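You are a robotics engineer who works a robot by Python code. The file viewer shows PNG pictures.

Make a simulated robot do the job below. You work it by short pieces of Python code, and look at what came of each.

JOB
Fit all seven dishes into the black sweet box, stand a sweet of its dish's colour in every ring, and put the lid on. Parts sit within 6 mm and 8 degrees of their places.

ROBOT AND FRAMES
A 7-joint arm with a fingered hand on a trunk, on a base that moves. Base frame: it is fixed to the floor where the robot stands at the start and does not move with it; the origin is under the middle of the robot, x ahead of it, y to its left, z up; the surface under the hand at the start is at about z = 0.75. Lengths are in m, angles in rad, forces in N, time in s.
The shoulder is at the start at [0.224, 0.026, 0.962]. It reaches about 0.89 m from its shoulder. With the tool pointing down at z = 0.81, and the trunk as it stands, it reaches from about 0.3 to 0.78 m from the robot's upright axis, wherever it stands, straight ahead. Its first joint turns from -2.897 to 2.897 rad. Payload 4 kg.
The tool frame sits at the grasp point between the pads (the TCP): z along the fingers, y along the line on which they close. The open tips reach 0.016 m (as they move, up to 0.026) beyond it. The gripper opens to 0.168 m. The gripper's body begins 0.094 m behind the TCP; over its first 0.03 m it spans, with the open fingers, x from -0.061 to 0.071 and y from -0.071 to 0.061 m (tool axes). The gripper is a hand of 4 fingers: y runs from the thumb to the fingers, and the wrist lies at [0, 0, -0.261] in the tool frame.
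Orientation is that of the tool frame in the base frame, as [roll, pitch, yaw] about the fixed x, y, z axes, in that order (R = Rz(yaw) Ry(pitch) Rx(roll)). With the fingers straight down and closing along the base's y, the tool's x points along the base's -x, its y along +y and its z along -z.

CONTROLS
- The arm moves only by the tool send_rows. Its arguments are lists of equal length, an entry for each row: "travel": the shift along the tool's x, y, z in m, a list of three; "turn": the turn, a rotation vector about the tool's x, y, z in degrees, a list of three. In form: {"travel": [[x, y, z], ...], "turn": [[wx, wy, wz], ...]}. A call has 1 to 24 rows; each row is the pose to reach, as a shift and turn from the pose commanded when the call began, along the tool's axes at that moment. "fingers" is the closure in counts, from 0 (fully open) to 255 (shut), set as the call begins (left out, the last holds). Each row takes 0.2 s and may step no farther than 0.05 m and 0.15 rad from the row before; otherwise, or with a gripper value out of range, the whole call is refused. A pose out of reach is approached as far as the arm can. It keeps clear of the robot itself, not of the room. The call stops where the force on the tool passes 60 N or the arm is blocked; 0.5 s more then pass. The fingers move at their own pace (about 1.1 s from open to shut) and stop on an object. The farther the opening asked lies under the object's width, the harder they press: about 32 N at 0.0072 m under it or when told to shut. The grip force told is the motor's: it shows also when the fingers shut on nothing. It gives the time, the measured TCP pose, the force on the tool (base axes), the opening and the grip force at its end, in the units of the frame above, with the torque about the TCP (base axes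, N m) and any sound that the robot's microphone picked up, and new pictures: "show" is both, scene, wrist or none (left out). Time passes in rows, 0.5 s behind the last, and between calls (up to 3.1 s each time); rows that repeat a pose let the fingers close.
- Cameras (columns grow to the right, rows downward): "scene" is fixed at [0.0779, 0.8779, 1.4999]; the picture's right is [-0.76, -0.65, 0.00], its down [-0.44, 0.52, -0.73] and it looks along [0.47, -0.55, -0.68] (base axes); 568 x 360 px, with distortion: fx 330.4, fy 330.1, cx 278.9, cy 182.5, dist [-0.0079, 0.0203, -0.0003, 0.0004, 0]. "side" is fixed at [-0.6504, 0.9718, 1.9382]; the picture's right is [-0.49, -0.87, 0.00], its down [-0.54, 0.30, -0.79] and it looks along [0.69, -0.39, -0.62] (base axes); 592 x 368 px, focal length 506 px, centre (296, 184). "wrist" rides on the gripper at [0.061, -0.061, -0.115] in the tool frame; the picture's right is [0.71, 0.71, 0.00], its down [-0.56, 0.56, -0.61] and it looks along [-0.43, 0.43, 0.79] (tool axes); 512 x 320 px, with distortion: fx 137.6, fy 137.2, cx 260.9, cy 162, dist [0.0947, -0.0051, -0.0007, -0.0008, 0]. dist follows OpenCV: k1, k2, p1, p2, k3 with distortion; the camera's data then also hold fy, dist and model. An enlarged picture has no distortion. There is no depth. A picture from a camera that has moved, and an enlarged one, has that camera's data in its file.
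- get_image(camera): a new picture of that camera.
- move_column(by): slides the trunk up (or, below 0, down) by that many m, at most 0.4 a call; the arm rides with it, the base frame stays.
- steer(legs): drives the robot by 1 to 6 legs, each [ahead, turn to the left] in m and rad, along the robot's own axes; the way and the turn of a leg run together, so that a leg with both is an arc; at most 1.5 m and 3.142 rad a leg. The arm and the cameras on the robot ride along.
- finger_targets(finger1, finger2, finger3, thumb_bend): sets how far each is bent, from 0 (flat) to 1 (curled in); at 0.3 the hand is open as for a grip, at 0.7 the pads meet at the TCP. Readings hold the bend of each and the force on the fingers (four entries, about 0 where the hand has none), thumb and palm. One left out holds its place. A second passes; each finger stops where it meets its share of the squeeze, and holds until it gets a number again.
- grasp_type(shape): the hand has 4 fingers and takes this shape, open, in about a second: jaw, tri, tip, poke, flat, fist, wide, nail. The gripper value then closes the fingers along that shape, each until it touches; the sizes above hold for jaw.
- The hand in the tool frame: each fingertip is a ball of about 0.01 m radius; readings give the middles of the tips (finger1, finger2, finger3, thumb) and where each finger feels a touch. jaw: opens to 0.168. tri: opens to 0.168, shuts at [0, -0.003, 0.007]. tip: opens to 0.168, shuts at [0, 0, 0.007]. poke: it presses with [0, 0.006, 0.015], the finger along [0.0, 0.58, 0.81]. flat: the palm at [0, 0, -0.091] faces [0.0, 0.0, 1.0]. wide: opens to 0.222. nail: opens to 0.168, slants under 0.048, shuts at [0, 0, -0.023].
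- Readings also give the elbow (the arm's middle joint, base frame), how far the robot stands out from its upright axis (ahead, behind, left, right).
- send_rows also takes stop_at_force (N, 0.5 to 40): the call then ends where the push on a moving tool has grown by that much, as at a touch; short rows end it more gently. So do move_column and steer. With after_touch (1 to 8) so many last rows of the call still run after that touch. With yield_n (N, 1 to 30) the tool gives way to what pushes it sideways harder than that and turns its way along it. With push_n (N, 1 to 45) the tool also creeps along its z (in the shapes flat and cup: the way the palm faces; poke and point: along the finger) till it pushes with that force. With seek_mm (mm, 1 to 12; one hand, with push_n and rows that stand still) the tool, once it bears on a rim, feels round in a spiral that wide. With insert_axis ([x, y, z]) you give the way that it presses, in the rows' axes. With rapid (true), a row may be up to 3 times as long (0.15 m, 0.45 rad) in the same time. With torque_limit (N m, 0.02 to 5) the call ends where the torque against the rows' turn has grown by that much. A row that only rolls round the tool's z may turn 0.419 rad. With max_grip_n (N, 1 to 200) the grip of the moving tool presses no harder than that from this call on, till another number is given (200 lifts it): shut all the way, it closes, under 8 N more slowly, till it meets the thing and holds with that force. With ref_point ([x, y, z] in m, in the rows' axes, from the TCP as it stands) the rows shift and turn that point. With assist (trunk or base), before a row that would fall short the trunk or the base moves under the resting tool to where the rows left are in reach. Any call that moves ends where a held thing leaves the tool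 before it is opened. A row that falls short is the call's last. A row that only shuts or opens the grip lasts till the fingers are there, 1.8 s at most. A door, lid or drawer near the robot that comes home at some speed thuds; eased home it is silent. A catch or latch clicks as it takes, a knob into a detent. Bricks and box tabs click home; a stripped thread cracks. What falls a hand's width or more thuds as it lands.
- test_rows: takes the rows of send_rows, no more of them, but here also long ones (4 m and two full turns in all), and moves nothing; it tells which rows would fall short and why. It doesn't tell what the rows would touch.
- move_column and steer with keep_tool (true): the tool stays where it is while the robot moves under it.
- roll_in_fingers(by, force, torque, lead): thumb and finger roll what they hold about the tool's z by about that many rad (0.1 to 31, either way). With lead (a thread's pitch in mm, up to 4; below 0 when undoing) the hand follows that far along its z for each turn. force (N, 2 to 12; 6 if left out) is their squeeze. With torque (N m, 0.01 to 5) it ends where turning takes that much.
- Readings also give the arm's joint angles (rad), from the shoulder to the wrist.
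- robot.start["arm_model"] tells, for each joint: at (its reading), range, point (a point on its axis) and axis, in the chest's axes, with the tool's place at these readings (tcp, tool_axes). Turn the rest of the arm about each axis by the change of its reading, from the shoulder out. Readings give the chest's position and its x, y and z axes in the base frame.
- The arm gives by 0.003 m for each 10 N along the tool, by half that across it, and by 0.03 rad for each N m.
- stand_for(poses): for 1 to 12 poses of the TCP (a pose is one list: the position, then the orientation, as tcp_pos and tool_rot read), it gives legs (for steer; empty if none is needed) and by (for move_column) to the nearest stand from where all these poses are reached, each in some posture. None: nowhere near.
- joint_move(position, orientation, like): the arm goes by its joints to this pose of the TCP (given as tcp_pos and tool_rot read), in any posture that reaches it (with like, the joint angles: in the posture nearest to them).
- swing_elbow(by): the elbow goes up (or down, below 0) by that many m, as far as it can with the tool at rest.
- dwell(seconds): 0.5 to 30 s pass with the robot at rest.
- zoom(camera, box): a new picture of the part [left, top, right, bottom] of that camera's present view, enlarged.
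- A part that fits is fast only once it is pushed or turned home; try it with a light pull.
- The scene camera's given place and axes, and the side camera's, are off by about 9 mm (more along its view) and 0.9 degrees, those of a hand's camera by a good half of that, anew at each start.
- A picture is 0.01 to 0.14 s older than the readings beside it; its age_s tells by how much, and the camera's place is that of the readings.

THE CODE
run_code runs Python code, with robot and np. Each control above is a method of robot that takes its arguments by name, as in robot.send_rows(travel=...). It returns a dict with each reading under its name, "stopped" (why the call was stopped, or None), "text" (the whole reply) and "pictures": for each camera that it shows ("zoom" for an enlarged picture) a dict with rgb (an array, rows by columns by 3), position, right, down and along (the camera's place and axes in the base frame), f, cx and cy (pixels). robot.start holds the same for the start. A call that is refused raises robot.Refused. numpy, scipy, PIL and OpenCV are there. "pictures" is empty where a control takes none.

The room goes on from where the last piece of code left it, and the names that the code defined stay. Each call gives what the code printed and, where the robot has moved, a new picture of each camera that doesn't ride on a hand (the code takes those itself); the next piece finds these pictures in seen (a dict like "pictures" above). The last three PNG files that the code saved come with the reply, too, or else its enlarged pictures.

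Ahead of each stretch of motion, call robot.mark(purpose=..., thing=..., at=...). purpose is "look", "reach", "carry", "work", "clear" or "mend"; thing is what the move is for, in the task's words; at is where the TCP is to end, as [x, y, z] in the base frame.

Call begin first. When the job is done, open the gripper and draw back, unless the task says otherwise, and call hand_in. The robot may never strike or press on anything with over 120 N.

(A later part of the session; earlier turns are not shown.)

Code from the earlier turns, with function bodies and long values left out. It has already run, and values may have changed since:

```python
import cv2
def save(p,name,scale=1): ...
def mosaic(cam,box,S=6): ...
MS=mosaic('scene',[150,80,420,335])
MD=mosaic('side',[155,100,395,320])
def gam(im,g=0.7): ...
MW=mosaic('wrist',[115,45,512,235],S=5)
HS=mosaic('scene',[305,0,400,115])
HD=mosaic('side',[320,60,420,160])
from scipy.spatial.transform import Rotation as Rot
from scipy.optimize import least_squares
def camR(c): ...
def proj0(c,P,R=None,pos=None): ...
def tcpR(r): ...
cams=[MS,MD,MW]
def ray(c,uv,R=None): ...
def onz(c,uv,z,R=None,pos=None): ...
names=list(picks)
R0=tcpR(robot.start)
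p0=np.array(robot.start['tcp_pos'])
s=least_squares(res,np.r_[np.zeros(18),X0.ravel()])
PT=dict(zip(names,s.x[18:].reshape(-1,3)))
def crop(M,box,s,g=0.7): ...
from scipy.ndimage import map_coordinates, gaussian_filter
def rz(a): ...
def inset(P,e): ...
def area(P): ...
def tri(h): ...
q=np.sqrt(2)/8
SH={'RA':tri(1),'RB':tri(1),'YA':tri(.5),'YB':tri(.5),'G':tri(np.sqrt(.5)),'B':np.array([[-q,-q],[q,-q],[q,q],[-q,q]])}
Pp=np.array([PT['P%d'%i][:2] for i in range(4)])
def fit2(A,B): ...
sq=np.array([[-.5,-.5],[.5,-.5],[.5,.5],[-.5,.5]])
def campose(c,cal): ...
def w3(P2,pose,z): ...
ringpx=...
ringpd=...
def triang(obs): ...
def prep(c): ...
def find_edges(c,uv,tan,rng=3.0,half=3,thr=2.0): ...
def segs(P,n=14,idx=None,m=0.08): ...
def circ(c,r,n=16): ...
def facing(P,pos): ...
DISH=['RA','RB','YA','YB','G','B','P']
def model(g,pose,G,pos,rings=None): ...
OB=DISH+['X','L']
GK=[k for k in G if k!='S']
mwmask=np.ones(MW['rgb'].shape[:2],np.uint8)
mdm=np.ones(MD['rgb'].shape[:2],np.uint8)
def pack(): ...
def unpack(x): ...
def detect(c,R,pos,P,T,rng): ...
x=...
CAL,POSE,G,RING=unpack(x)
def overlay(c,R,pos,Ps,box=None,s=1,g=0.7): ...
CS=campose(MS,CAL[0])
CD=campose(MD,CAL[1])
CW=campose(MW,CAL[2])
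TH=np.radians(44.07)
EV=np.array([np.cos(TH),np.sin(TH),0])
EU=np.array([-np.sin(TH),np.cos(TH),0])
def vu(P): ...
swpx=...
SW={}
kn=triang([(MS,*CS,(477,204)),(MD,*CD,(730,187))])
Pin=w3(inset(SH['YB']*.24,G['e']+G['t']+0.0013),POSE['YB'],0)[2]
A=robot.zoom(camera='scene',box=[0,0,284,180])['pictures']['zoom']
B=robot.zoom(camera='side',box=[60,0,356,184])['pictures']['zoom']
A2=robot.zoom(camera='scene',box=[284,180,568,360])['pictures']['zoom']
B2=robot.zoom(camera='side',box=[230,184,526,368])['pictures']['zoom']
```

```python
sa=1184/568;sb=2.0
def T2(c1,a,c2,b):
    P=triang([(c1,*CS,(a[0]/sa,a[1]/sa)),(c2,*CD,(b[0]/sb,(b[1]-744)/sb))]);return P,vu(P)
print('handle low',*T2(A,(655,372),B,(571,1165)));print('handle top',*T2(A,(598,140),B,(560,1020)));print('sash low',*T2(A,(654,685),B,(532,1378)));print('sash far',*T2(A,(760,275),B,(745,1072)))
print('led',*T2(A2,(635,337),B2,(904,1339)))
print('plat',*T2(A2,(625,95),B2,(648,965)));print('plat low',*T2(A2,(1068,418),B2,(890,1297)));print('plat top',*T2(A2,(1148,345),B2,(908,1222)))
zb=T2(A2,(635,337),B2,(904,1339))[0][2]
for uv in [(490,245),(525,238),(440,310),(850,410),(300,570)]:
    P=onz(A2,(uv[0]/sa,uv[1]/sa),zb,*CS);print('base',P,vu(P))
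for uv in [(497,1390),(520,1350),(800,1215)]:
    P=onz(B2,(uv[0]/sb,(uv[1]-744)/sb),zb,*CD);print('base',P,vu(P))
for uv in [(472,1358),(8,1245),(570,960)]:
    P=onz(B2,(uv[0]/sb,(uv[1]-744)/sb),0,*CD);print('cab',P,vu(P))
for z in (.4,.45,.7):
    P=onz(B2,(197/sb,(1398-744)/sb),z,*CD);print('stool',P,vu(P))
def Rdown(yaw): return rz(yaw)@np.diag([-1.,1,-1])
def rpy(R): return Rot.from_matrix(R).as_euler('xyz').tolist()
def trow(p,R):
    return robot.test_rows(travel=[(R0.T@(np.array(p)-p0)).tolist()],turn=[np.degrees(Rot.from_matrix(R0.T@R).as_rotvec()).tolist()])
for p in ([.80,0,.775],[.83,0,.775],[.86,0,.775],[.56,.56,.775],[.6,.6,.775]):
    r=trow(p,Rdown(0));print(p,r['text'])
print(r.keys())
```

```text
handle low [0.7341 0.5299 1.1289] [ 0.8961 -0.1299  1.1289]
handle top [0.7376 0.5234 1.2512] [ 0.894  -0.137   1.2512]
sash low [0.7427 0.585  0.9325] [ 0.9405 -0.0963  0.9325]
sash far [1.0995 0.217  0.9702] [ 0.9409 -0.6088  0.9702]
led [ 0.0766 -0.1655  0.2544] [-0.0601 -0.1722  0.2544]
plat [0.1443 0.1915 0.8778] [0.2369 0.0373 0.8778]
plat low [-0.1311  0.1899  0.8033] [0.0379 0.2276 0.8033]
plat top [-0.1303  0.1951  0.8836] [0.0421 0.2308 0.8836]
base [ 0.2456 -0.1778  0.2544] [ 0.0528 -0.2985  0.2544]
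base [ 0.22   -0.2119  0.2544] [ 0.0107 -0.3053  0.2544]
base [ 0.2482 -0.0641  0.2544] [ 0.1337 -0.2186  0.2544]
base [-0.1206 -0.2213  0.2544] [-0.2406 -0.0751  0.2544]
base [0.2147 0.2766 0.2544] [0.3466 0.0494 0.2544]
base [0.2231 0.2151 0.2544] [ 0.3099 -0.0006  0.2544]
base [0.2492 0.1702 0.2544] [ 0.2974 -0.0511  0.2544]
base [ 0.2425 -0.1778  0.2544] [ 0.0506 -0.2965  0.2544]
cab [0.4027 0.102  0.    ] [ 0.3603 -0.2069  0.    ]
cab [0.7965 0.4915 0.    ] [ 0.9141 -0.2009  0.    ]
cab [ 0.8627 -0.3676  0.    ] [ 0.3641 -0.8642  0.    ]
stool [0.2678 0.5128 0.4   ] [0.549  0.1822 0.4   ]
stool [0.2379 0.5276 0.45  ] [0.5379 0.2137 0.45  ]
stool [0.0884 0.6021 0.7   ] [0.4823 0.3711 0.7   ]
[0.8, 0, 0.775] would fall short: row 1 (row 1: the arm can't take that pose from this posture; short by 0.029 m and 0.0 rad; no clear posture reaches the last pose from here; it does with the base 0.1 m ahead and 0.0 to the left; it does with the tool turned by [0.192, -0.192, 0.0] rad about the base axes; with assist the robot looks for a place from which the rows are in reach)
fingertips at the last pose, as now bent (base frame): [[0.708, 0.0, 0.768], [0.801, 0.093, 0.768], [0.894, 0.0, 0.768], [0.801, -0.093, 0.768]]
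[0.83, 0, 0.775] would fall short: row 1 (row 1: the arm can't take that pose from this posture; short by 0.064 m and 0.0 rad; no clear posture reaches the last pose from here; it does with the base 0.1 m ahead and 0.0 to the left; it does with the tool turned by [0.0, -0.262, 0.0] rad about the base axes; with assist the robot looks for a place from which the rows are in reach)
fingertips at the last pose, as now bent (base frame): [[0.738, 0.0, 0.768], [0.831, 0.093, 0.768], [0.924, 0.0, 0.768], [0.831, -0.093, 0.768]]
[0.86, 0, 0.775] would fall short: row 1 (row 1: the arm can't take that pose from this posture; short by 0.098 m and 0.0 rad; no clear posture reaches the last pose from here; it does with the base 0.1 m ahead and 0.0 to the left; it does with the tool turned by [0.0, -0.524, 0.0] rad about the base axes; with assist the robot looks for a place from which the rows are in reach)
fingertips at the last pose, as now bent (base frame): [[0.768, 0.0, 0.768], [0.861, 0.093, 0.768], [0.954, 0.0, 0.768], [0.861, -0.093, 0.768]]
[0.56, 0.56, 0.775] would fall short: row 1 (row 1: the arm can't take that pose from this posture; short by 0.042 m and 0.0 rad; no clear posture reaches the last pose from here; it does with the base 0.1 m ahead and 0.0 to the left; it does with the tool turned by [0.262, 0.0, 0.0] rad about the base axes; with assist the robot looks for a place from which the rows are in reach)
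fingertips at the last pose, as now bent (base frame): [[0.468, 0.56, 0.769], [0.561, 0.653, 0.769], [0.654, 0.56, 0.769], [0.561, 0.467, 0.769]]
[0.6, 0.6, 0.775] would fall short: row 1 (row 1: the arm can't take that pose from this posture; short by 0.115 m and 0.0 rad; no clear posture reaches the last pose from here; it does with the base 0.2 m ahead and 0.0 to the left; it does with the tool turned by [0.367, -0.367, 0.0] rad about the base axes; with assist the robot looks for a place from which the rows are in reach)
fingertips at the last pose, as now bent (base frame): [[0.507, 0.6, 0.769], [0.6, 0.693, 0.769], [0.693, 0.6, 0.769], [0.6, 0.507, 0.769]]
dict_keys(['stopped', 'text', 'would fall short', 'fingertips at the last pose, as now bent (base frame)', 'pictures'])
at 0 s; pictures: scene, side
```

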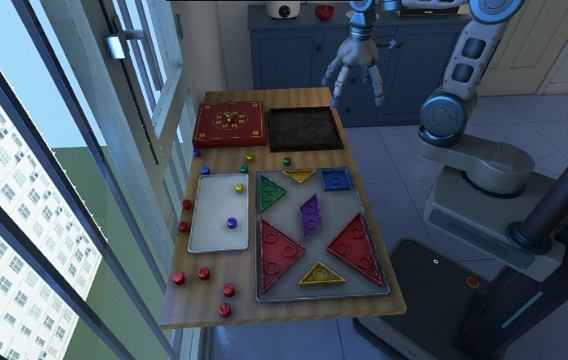

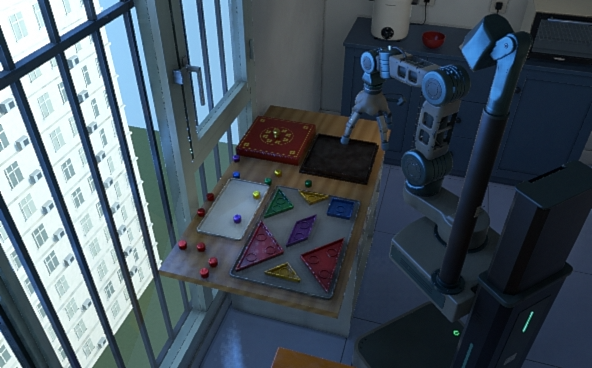

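```python
def base_outline(n=10,a=.262,b=.267,r=.06):
    P=[]
    for sx,sy,a0 in [(1,1,0),(-1,1,90),(-1,-1,180),(1,-1,270)]:
        t=np.radians(a0+np.linspace(0,90,n));P.append(np.c_[sx*(a-r)+r*np.cos(t),sy*(b-r)+r*np.sin(t)])
    P=np.vstack(P);return np.vstack([P+(np.roll(P,-1,0)-P)*t for t in np.linspace(0,1,25)[:-1]])
BO=base_outline()
def simlegs(legs,st):
    x,y,h=st;m=9
    for d,t in legs:
        for k in range(40):
            h+=t/80;x+=d/40*np.cos(h);y+=d/40*np.sin(h);h+=t/80
            P=BO@rz(h)[:2,:2].T+[x,y];v=P@EV[:2];u=P@EU[:2]
            m=min(m,np.hypot(np.maximum(.36-v,0),np.maximum(u+.203,0)).min())
    return vu([x,y]),np.degrees(h-TH),m
for legs in ([[0,-.80],[.2,0],[0,1.57],[.075,0]],[[.04,-.95],[.15,0],[.03,1.72],[.07,0]],[[.03,-1.0],[.16,0],[.03,1.77],[.07,0]],[[.0,-.85],[.18,0],[.04,1.62],[.06,0]]):
    print(legs,simlegs(legs,(-.004,0,0)))
Z=robot.zoom(camera='side',box=[330,100,592,368])['pictures']['zoom']
# free floor to the right: foot of the blue counter
for uv in [(350,127),(420,125)]:
    c=robot.start['pictures']['scene'];print(vu(onz(c,uv,0,*CS)))
```

```text
[[0, -0.8], [0.2, 0], [0, 1.57], [0.075, 0]] (array([ 0.0725, -0.1972]), np.float64(0.04775022507337014), np.float64(0.01352790131426083))
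[[0.04, -0.95], [0.15, 0], [0.03, 1.72], [0.07, 0]] (array([ 0.0746, -0.202 ]), np.float64(0.0477502250733765), np.float64(0.01919214808530431))
[[0.03, -1.0], [0.16, 0], [0.03, 1.77], [0.07, 0]] (array([ 0.0608, -0.2018]), np.float64(0.04775022507338922), np.float64(0.0324218485813965))
[[0.0, -0.85], [0.18, 0], [0.04, 1.62], [0.06, 0]] (array([ 0.0731, -0.2028]), np.float64(0.04775022507337014), np.float64(0.015886702917499974))
[-0.0297 -1.5751  0.    ]
[-0.5907 -1.5622  0.    ]
at 0 s; pictures: 075_zoom.png
```

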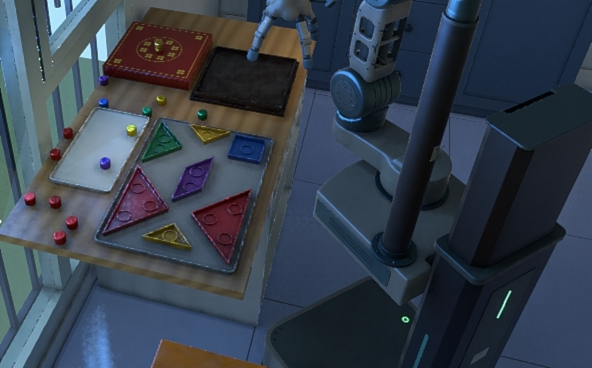

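```python
P=onz(MW,(1325,106),0,*CW);print('wood foot',vu(P))
assert vu(P)[1]>0.36
LOG=[]
def show(r,keys=('clock','stopped','tcp_pos','tool_rot','force','moment','gripper_width','gripper_force','bend','finger forces','fingertips','joint angles')):
    print('; '.join(f"{k}={r.get(k)}" for k in keys))
    std={'clock','tcp_pos','tool_rot','force','moment','gripper_width','gripper_force','shape','bend','finger forces','fingertips','joint angles','elbow','trunk travel left (down, up)','robot x, y, heading','stands out','chest position','chest axes'}
    for l in r['text'].split('\n'):
        if l.split(':')[0] not in std: print('   >>',l)
robot.mark(purpose='reach',thing='red dish (drive to a stand that reaches dishes, box, sweets and lid)',at=[0.53,0.27,1.0])
r=robot.steer(legs=[[.03,-1.0],[.165,0],[.03,1.77]])
show(r);b=r['robot x, y, heading'];print(b,vu(b[:2]),np.degrees(b[2]-TH),r['stands out'])
```

```text
wood foot [0.3522 0.4617 0.    ]
clock=8.3; stopped=None; tcp_pos=[0.473, 0.2165, 1.0025]; tool_rot=[-3.141, 0.0, -2.374]; force=[-0.1, 0.1, -0.1]; moment=[0.03, 0.04, 0.0]; gripper_width=0.1681; gripper_force=0.1; bend=[0.3, 0.3, 0.3, 0.3]; finger forces=[0.0, 0.1, 0.1, 0.0, 0.1, 0.1]; fingertips=[[0.0931, 0.0006, 0.0068], [0.0001, 0.0931, 0.0058], [-0.0929, -0.0001, 0.0067], [0.0002, -0.0925, 0.0064]]; joint angles=[-0.154, 0.113, -0.175, 2.021, 0.0, 1.295, -1.531]
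[0.1404, -0.1533, 0.768] [-0.0057 -0.2078] -0.06684133395277553 [0.604, 0.255, 0.267, 0.267]
at 8 s; pictures: scene, side
```

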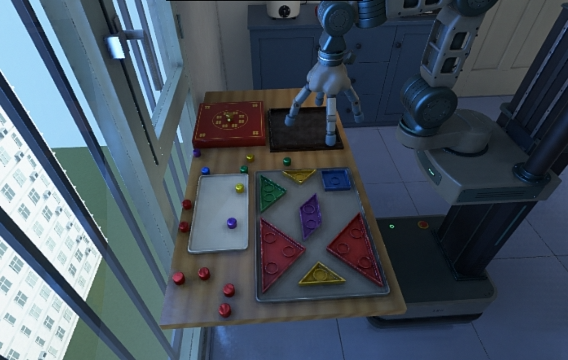

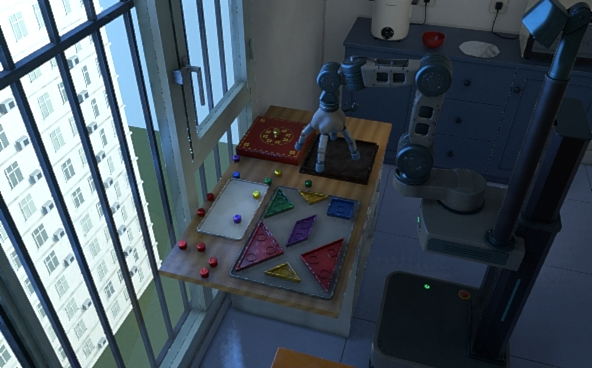

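```python
r1_=r
Z=mosaic('side',[335,255,434,345]);save(gam(Z['rgb'],.5),'a.png',2)
MW1=mosaic('wrist',[60,45,512,235],S=5);save(gam(MW1['rgb']),'mw.png')
HS1=mosaic('scene',[275,45,372,150]);HD1=mosaic('side',[280,85,380,175])
im=np.zeros((1260,2364,3),np.uint8);a=cv2.resize(gam(HS1['rgb']),None,fx=2,fy=2);b=cv2.resize(gam(HD1['rgb']),None,fx=2,fy=2)
im[:a.shape[0],:a.shape[1]]=a;im[:b.shape[0],1164:1164+b.shape[1]]=b;save(im,'b.png')
print({a:b for a,b in MW1.items() if a!='rgb'})
```

```text
{'f': 688.0, 'cx': 1004.4999999999999, 'cy': 585.0, 'position': array([0.4699, 0.1304, 1.1192]), 'right': array([-0.9999,  0.0167, -0.0004]), 'down': array([0.0129, 0.7881, 0.6155]), 'along': array([ 0.0106,  0.6154, -0.7882]), 'cam': 'wrist'}
at 8 s; pictures: a.png
```

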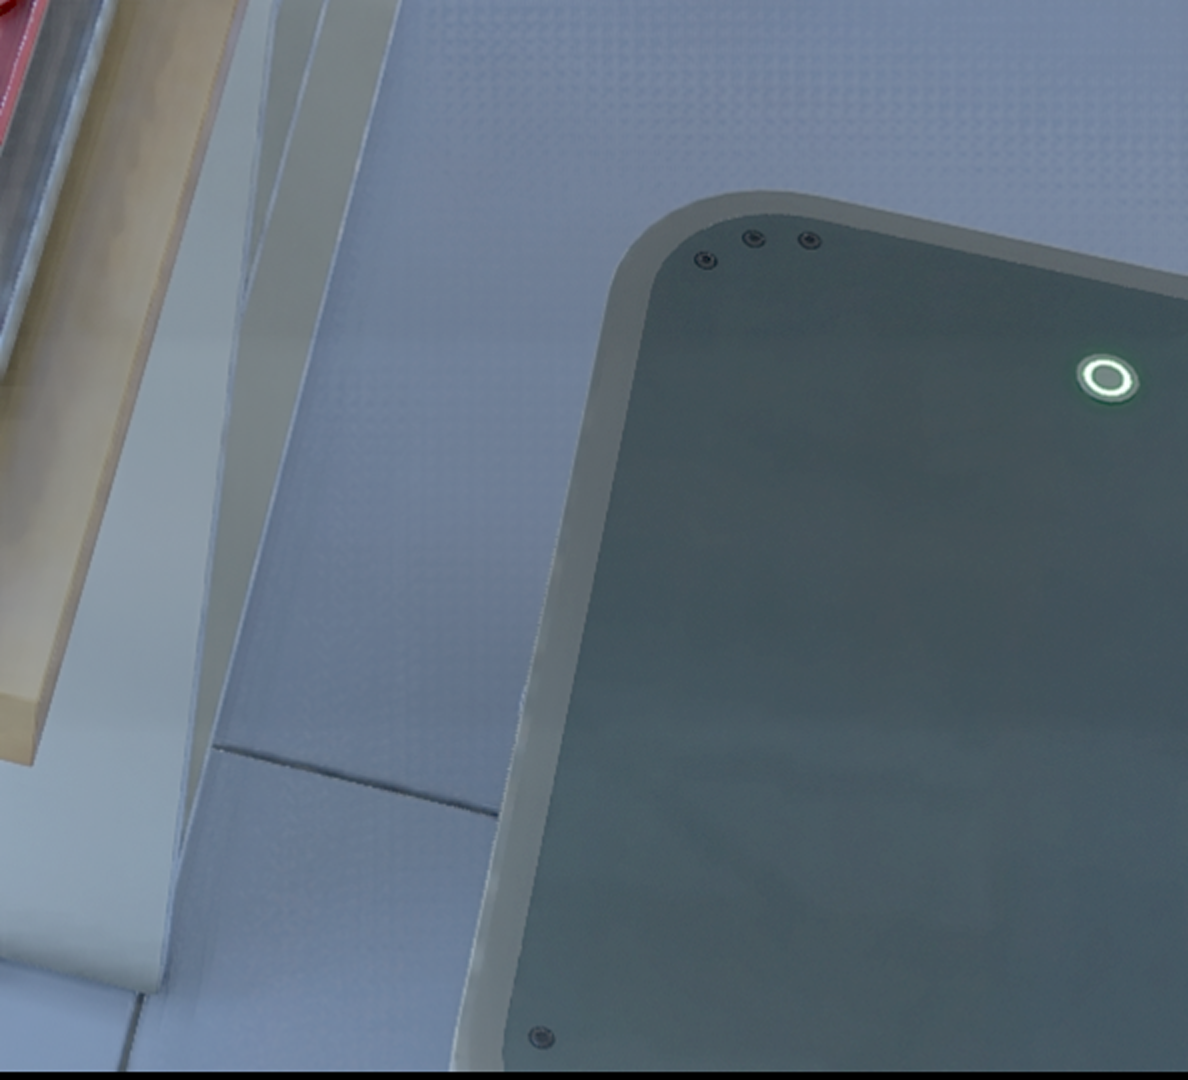

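View /workdir/runs/start0/mw.png

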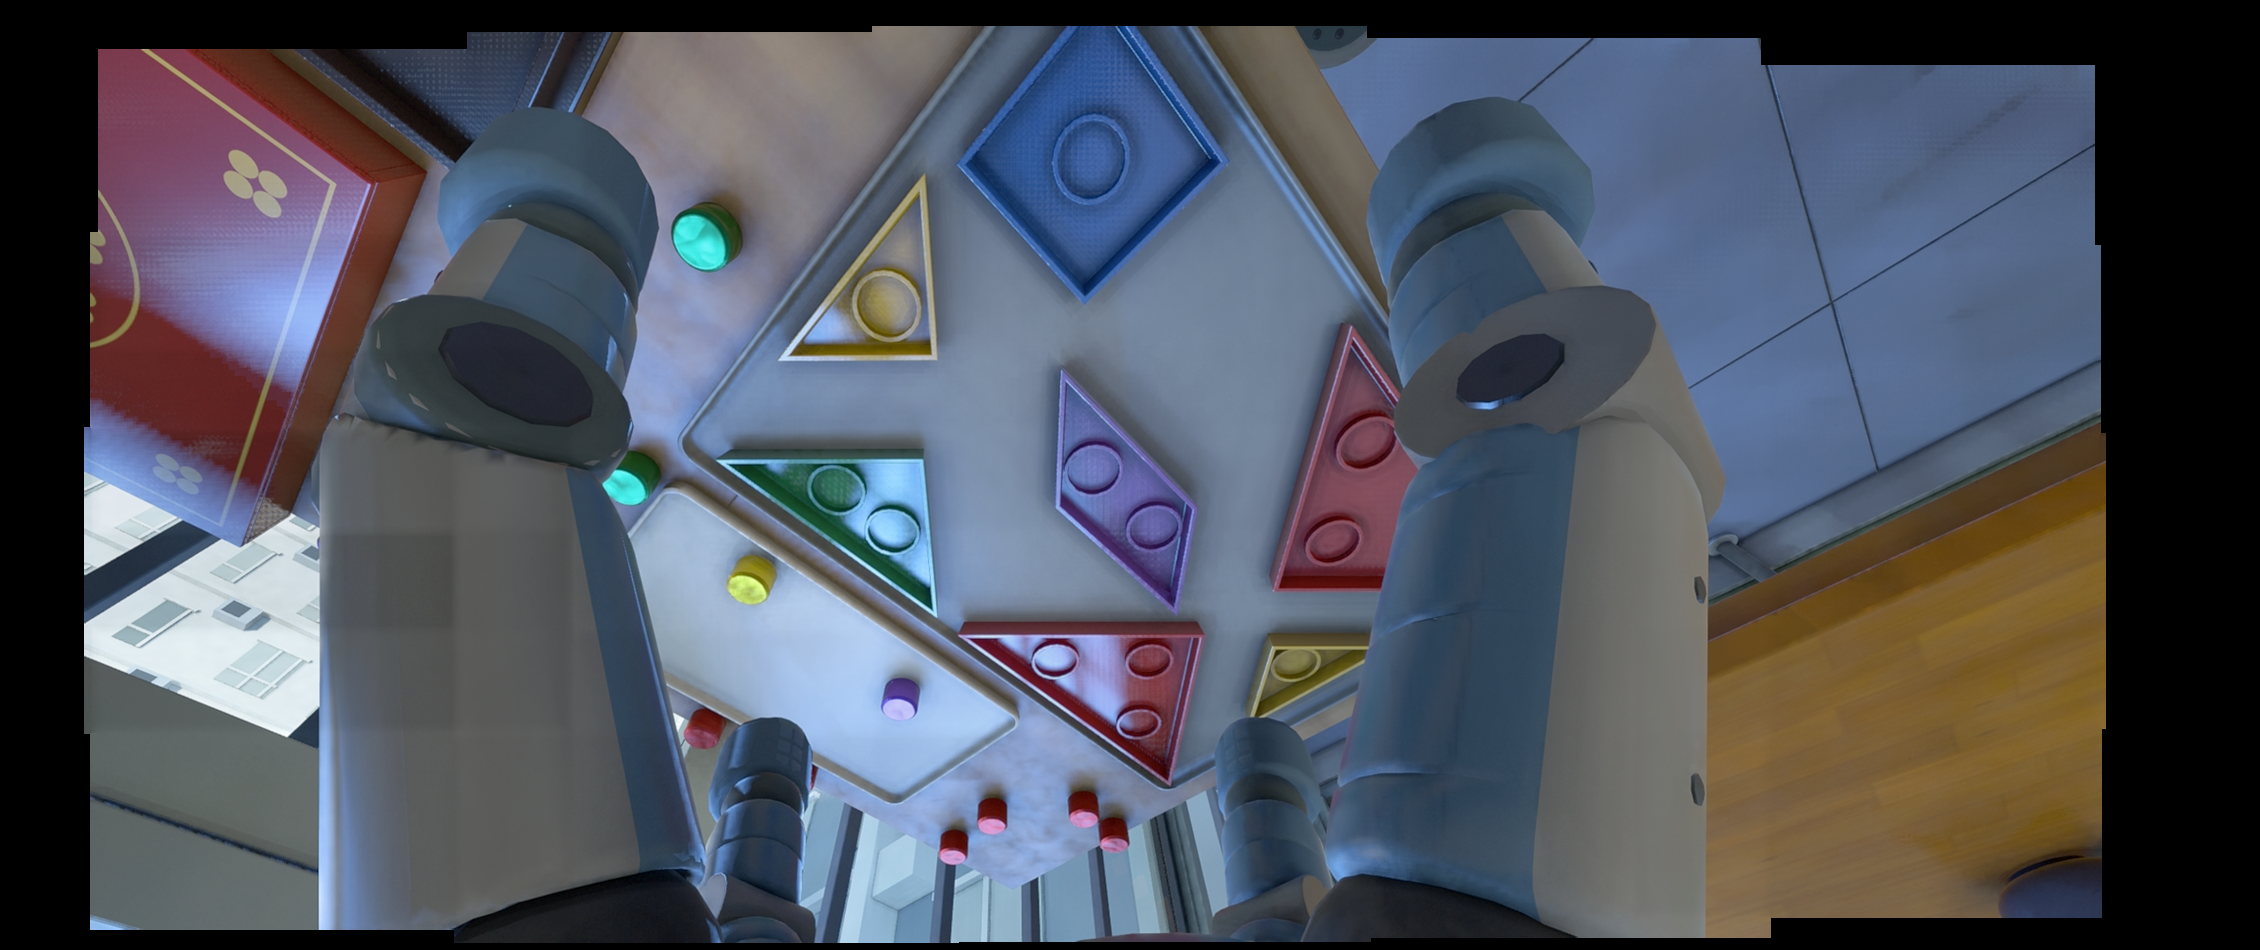

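View /workdir/runs/start0/b.png

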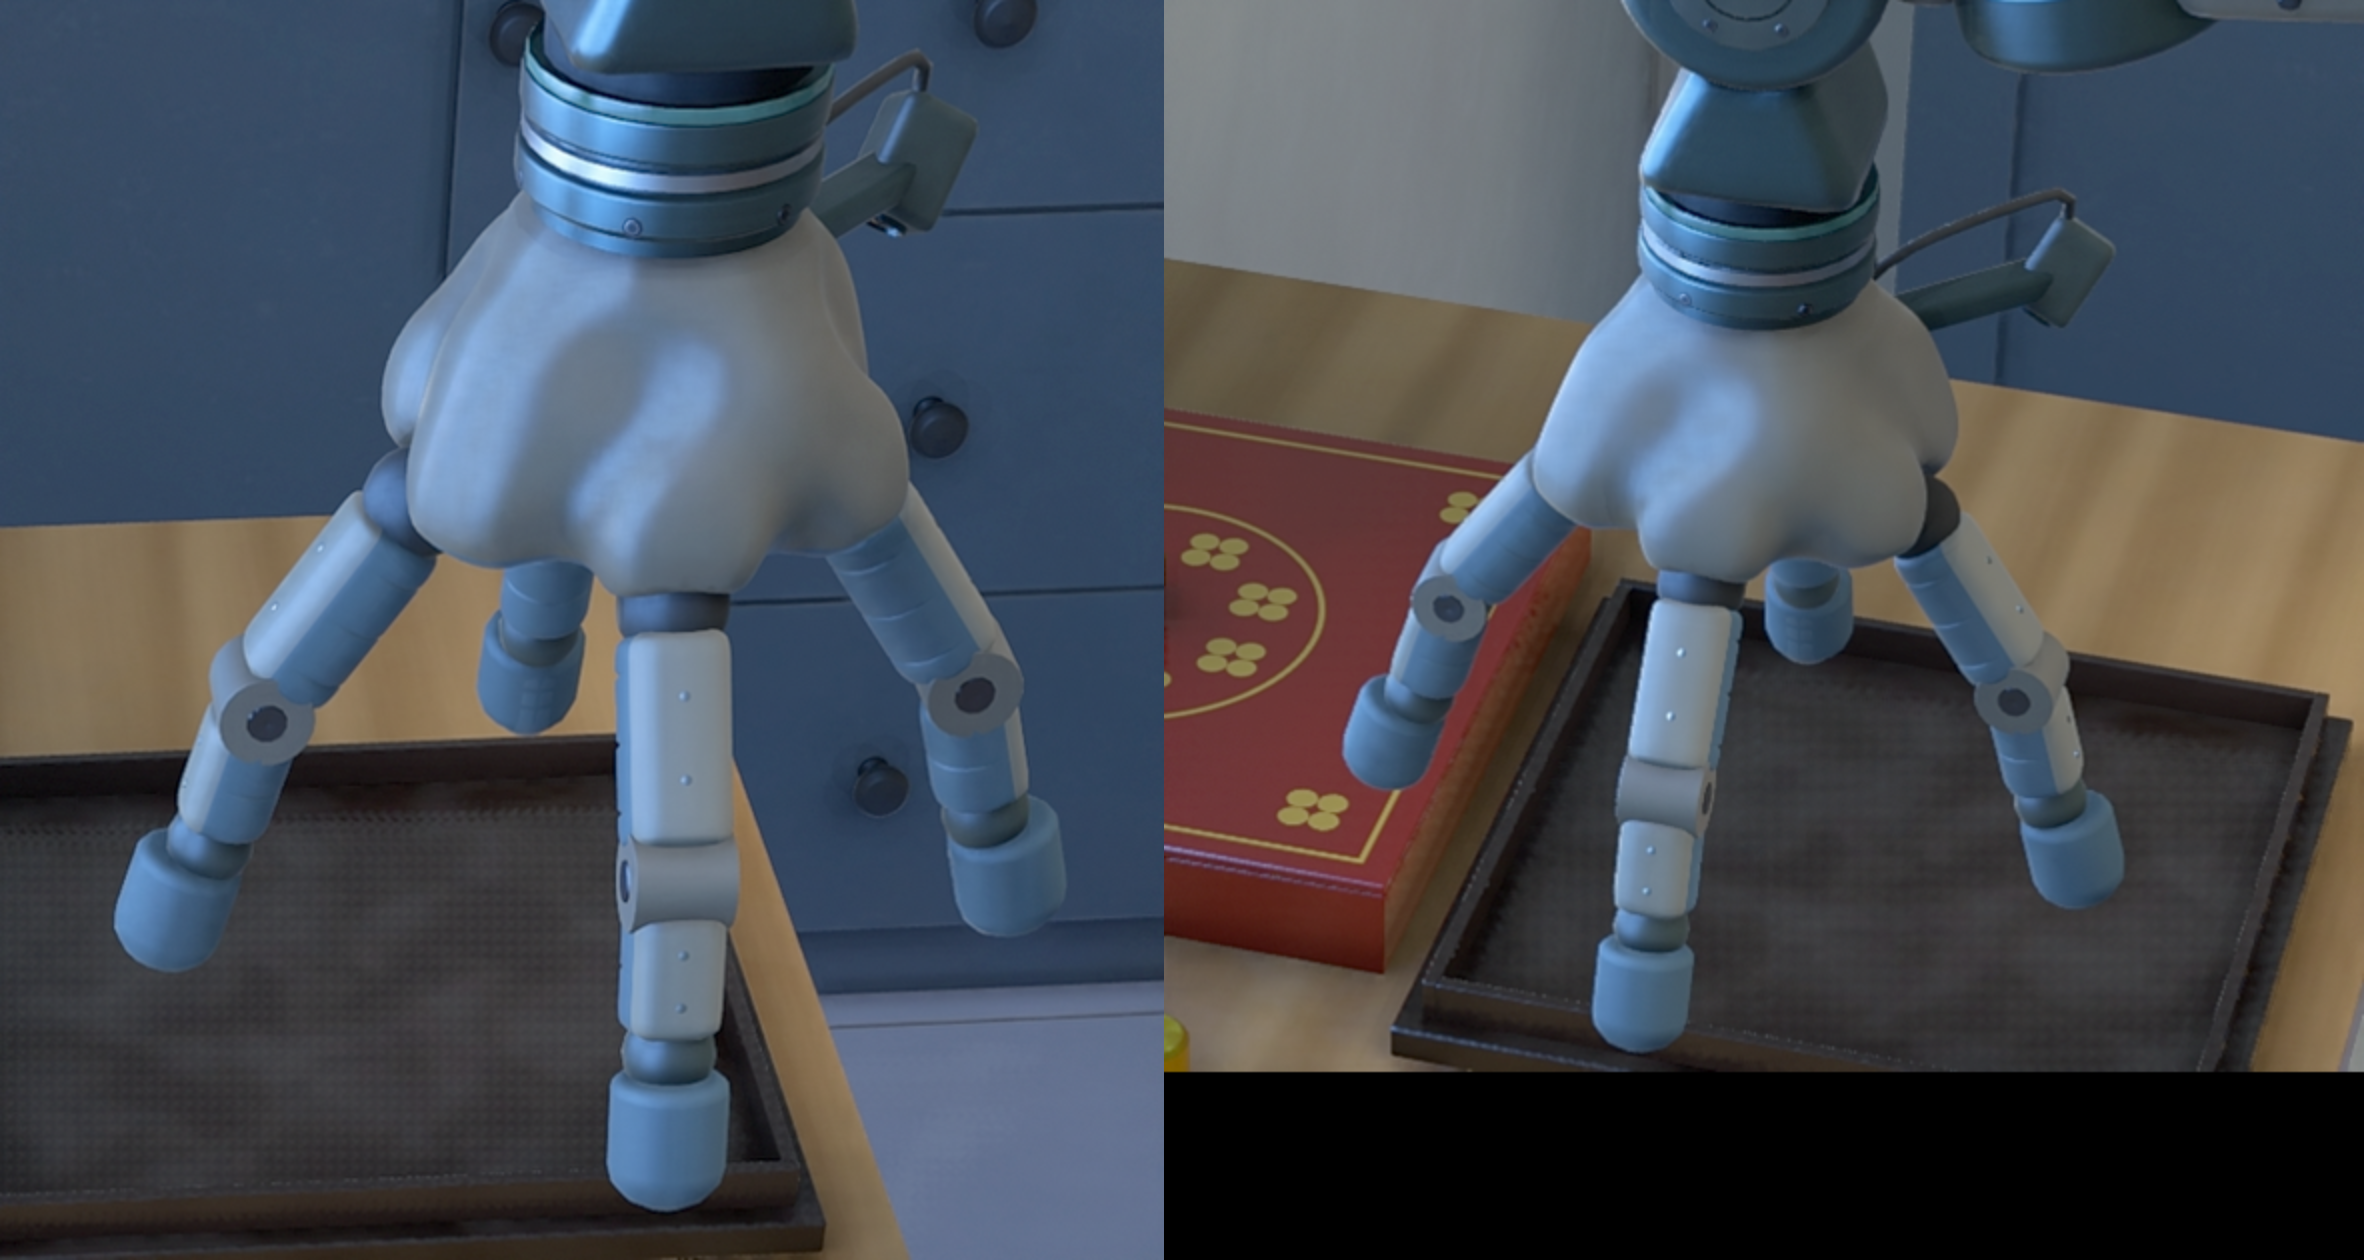

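```python
for uv in [(610,300),(500,810),(455,1060)]:
    print('base front',vu(onz(Z,(uv[0]/2,uv[1]/2),.2544,*CD)))
for uv in [(400,5),(215,745),(160,990)]:
    print('cab',vu(onz(Z,(uv[0]/2,uv[1]/2),0,*CD)))
def shiftmask(M,ref,refmask):
    s=M['f']/ref['f'];A_=np.array([[s,0,M['cx']-s*ref['cx']],[0,s,M['cy']-s*ref['cy']]])
    m=cv2.warpAffine(refmask,A_,M['rgb'].shape[1::-1],borderValue=1)
    return m*cv2.erode((M['rgb'].sum(2)>0).astype(np.uint8),np.ones((15,15),np.uint8))
MW1['mask']=shiftmask(MW1,MW,mwmask)
def pnp(c,R,pos,objs,rngs=(14,8,4,2,1.5)):
    x=np.zeros(6)
    M=[model(g,POSE[g],G,pos) for g in objs];P=np.vstack([m[0] for m in M]);T=np.vstack([m[1] for m in M])
    fr=((P-pos)@R)[:,2]>0.05;P=P[fr];T=T[fr]
    f=lambda x:(Rot.from_rotvec(x[:3]).as_matrix()@R,pos+x[3:])
    for rng in rngs:
        e,n,ok,st=detect(c,*f(x),P,T,rng)
        s=least_squares(lambda x:np.r_[(np.sum((proj0(c,P,*f(x))-e)*n,1)*np.minimum(1,st/10))[ok],x/0.02],x,loss='cauchy',f_scale=max(.4,rng/4),x_scale=.001);x=s.x
    print('pnp',x,ok.sum(),np.median(np.abs(s.fun)));return f(x)
# hand-eye guess from first view
def handeye(c,R,pos,r):
    Rt=tcpR(r);return Rt.T@R,Rt.T@(pos-np.array(r['tcp_pos']))
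HE=handeye(MW,*CW,robot.start);print(HE)
def wcam(r,HE): Rt=tcpR(r);return Rt@HE[0],np.array(r['tcp_pos'])+Rt@HE[1]
CW1=pnp(MW1,*wcam(r1_,HE),DISH,(5,3,2,1.5))
print(handeye(MW1,*CW1,r1_))
save(overlay(MW1,*CW1,[model(g,POSE[g],G,CW1[1])[0] for g in OB],(600,0,1500,900),1.3),'a.png')
```

```text
base front [ 0.2438 -0.3602  0.2544]
base front [ 0.2453 -0.1299  0.2544]
base front [ 0.2432 -0.0307  0.2544]
cab [ 0.3627 -0.7292  0.    ]
cab [ 0.3614 -0.3215  0.    ]
cab [ 0.3588 -0.2072  0.    ]
(array([[ 0.7024, -0.5586, -0.4411],
       [ 0.7117,  0.5567,  0.4284],
       [ 0.0063, -0.6148,  0.7886]]), array([ 0.0591, -0.0599, -0.1174]))
pnp [-0.0007 -0.0013  0.0004  0.0002  0.0007 -0.    ] 979 0.18930820844759721
(array([[ 0.7027, -0.5581, -0.4413],
       [ 0.7115,  0.5578,  0.4274],
       [ 0.0076, -0.6143,  0.789 ]]), array([ 0.0585, -0.0595, -0.1174]))
at 8 s; pictures: a.png
```

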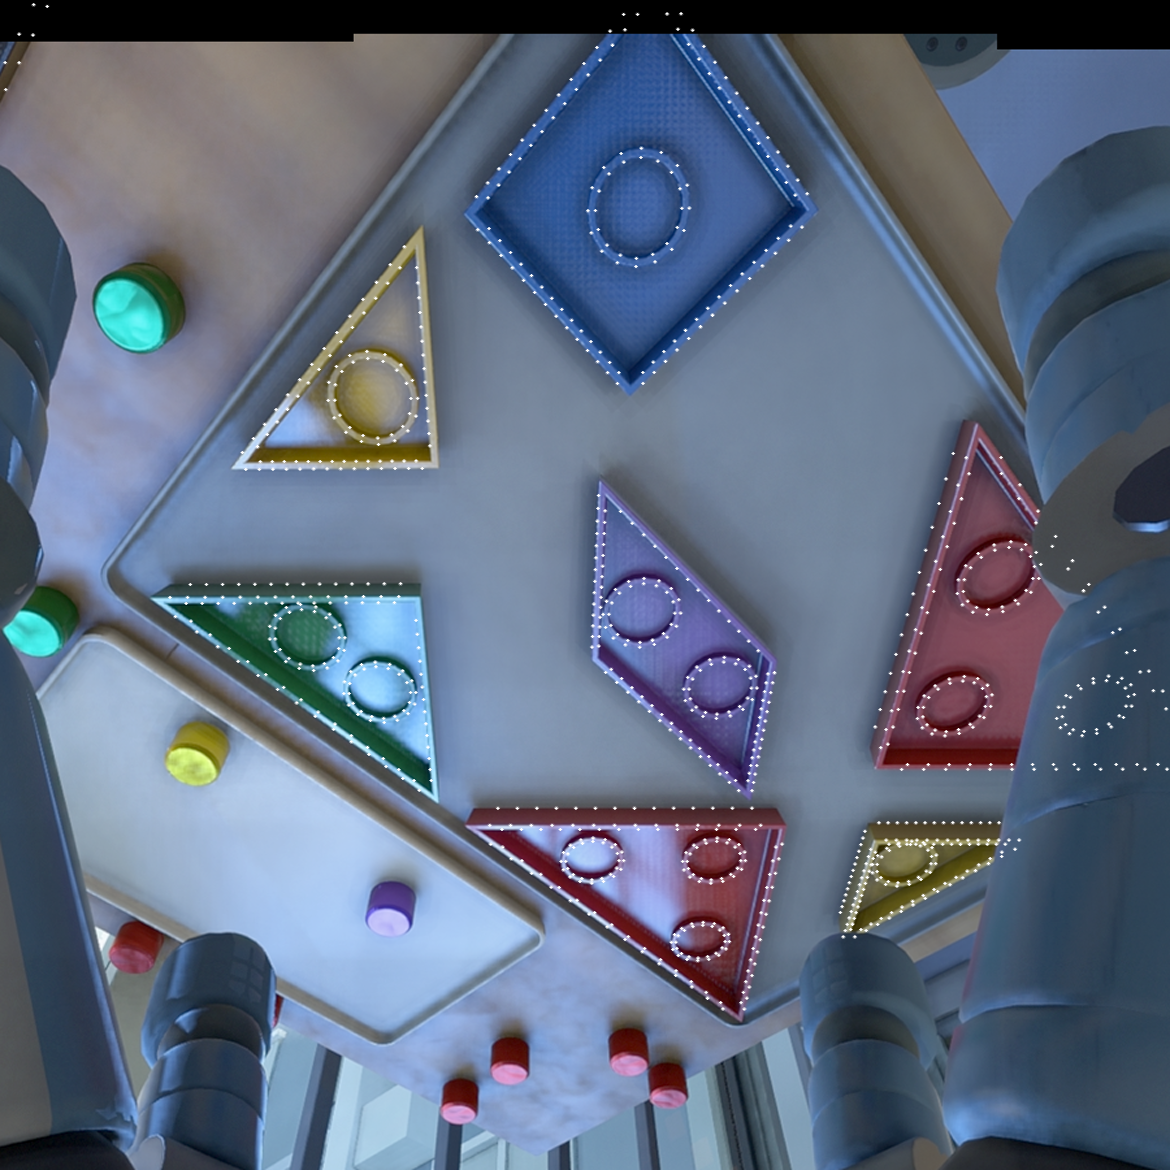

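```python
r=robot.steer(legs=[[.085,0]])
show(r);b=r['robot x, y, heading'];print(b,vu(b[:2]),np.degrees(b[2]-TH),r['chest position'],r['chest axes'])
r2_=r
MW2=mosaic('wrist',[60,10,420,235],S=5);MW2['mask']=shiftmask(MW2,MW,mwmask)
CW2=pnp(MW2,*wcam(r2_,HE),OB,(5,3,2,1.5));print(handeye(MW2,*CW2,r2_))
HS2=mosaic('scene',[250,45,347,150]);HD2=mosaic('side',[255,80,355,170])
save(gam(HS2['rgb']),'a.png',2);save(gam(HD2['rgb']),'b.png',2)
```

```text
clock=9.5; stopped=None; tcp_pos=[0.5331, 0.2769, 1.0038]; tool_rot=[-3.141, -0.001, -2.371]; force=[0.3, 0.2, -0.4]; moment=[0.01, 0.0, 0.0]; gripper_width=0.1681; gripper_force=0.1; bend=[0.3, 0.3, 0.3, 0.3]; finger forces=[0.0, 0.0, 0.1, 0.1, 0.0, 0.1]; fingertips=[[0.0931, 0.0006, 0.0068], [0.0001, 0.0931, 0.0058], [-0.0929, -0.0001, 0.0067], [0.0002, -0.0925, 0.0064]]; joint angles=[-0.154, 0.113, -0.175, 2.019, 0.0, 1.297, -1.531]
[0.2027, -0.0952, 0.77] [ 0.0794 -0.2094] 0.04775022507338922 [0.2007, -0.0977, 1.0422] [[0.7176, 0.6964, 0.001], [-0.6964, 0.7176, -0.0001], [-0.0008, -0.0006, 1.0]]
pnp [ 0.0006 -0.0024 -0.0006 -0.     -0.0002 -0.0012] 789 0.22661743454630484
(array([[ 0.702 , -0.5576, -0.443 ],
       [ 0.7121,  0.5572,  0.4271],
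       [ 0.0086, -0.6153,  0.7882]]), array([ 0.0593, -0.06  , -0.1161]))
at 9 s; pictures: scene, side, a.png, b.png
```

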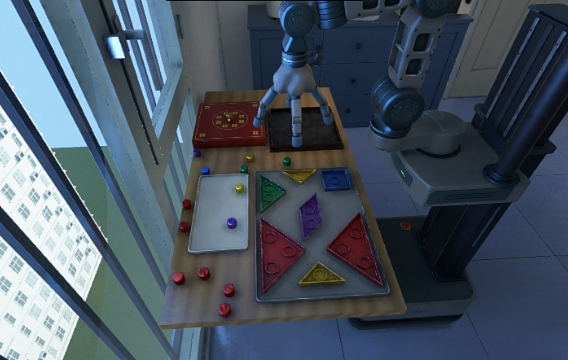

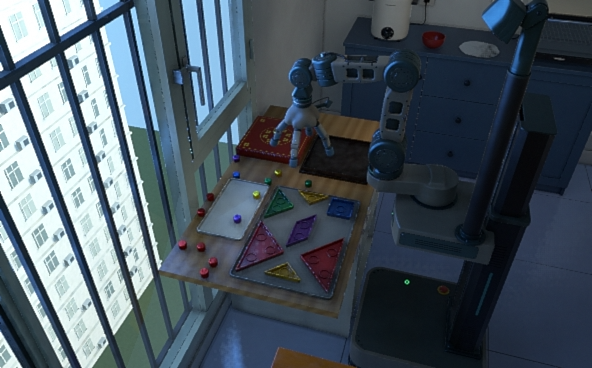

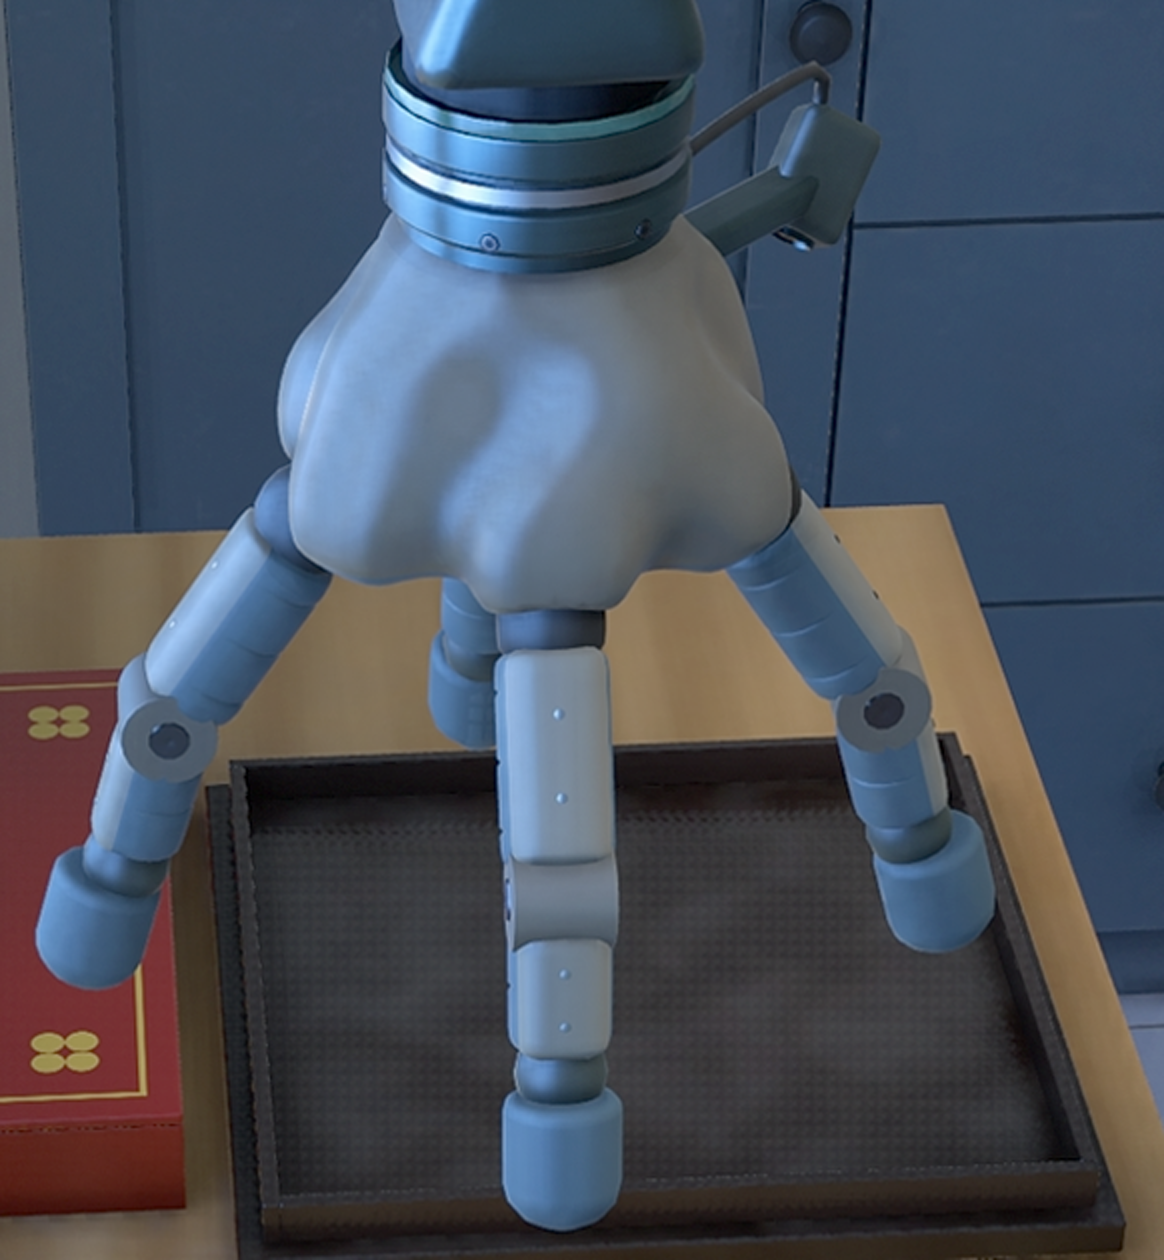

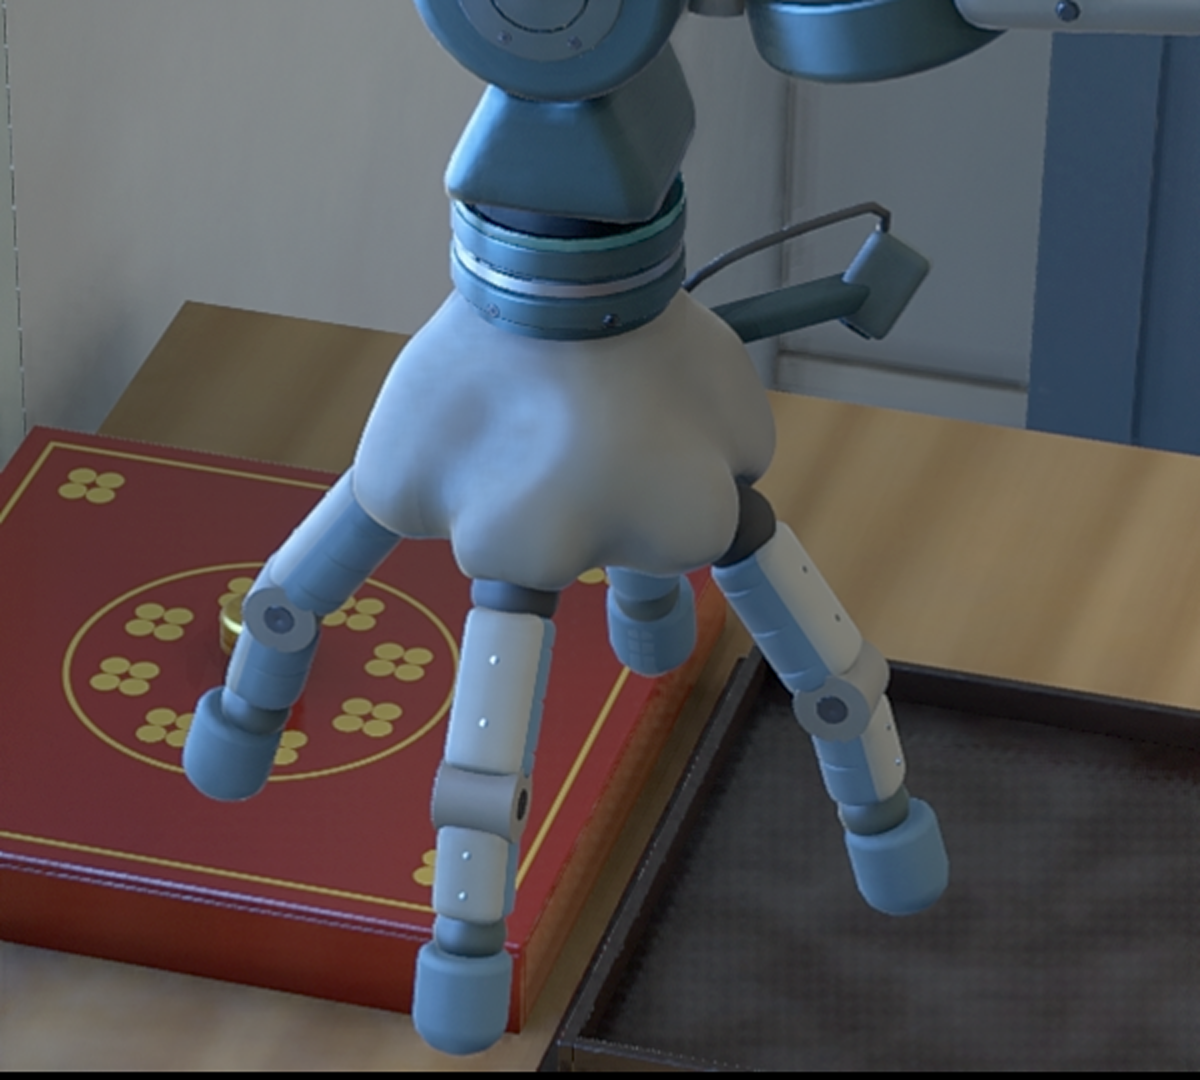

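```python
hf=[(HS,HD,robot.start,[(302,821),(850,1005),(462,849),(433,918),(381,1068),(369,1113)],[(405,602),(729,857),(410,665),(377,716),(324,828),(312,863)]),
(HS1,HD1,r1_,[(266,723),(975,693),(684,696),(685,779),(683,956),(682,1008)],[(283,608),(851,701),(517,652),(506,716),(487,849),(482,890)]),
(HS2,HD2,r2_,[(168,741),(883,710),(558,714),(561,798),(565,974),(565,1027)],[(278,620),(831,709),(494,660),(483,722),(466,855),(462,895)])]
for a,b,r,pa,pb in hf:
    Rt=tcpR(r);out=[]
    for u,v in zip(pa,pb):
        u=np.array(u)/2-.25;v=np.array(v)/2-.25
        P=triang([(a,*CS,u),(b,*CD,v)]);out.append(Rt.T@(P-r['tcp_pos']));
    print(np.array(out)*1000,proj0(a,P,*CS)-u)
Rt=tcpR(r2_);tp=np.array(r2_['fingertips'])@Rt.T+r2_['tcp_pos']
def sphere_outline(c,R,pos,P,rad,n=24):
    d=(P-pos)/np.linalg.norm(P-pos);a=np.cross(d,[0,0,1]);a/=np.linalg.norm(a);b=np.cross(d,a);t=np.arange(n)*2*np.pi/n
    return P+rad*(np.cos(t)[:,None]*a+np.sin(t)[:,None]*b)
save(overlay(HS2,*CS,[sphere_outline(HS2,*CS,p,.009) for p in tp],(0,300,582,630),2.5),'a.png')
save(overlay(MW2,*CW2,[sphere_outline(MW2,*CW2,p,.009) for p in tp],(380,200,1700,1100),1),'b.png')
```

```text
[[-78.089   11.8261 -54.4729]
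 [ 75.3803  11.5387 -54.4159]
 [ -1.6158  65.7179 -89.2821]
 [ -1.1448  75.6937 -76.4284]
 [ -1.5561  90.1505 -44.7283]
 [ -1.3639  93.4246 -34.572 ]] [-0.0131 -0.0768]
[[-78.5349  12.4665 -53.9972]
 [ 74.789   10.8383 -53.6368]
 [ -1.9805  66.7097 -88.9109]
 [ -1.9857  75.8659 -75.5307]
 [ -1.8823  91.2062 -44.4418]
 [ -1.7724  95.3071 -34.5904]] [-0.0344 -0.4814]
[[-78.233   11.6457 -52.6818]
 [ 74.6557  11.3946 -53.0817]
 [ -1.715   66.0819 -87.7967]
 [ -1.7471  75.6959 -74.8285]
 [ -1.6152  91.146  -43.8519]
 [ -1.6627  94.5614 -33.5318]] [-0.0444 -0.4767]
at 9 s; pictures: a.png, b.png
```

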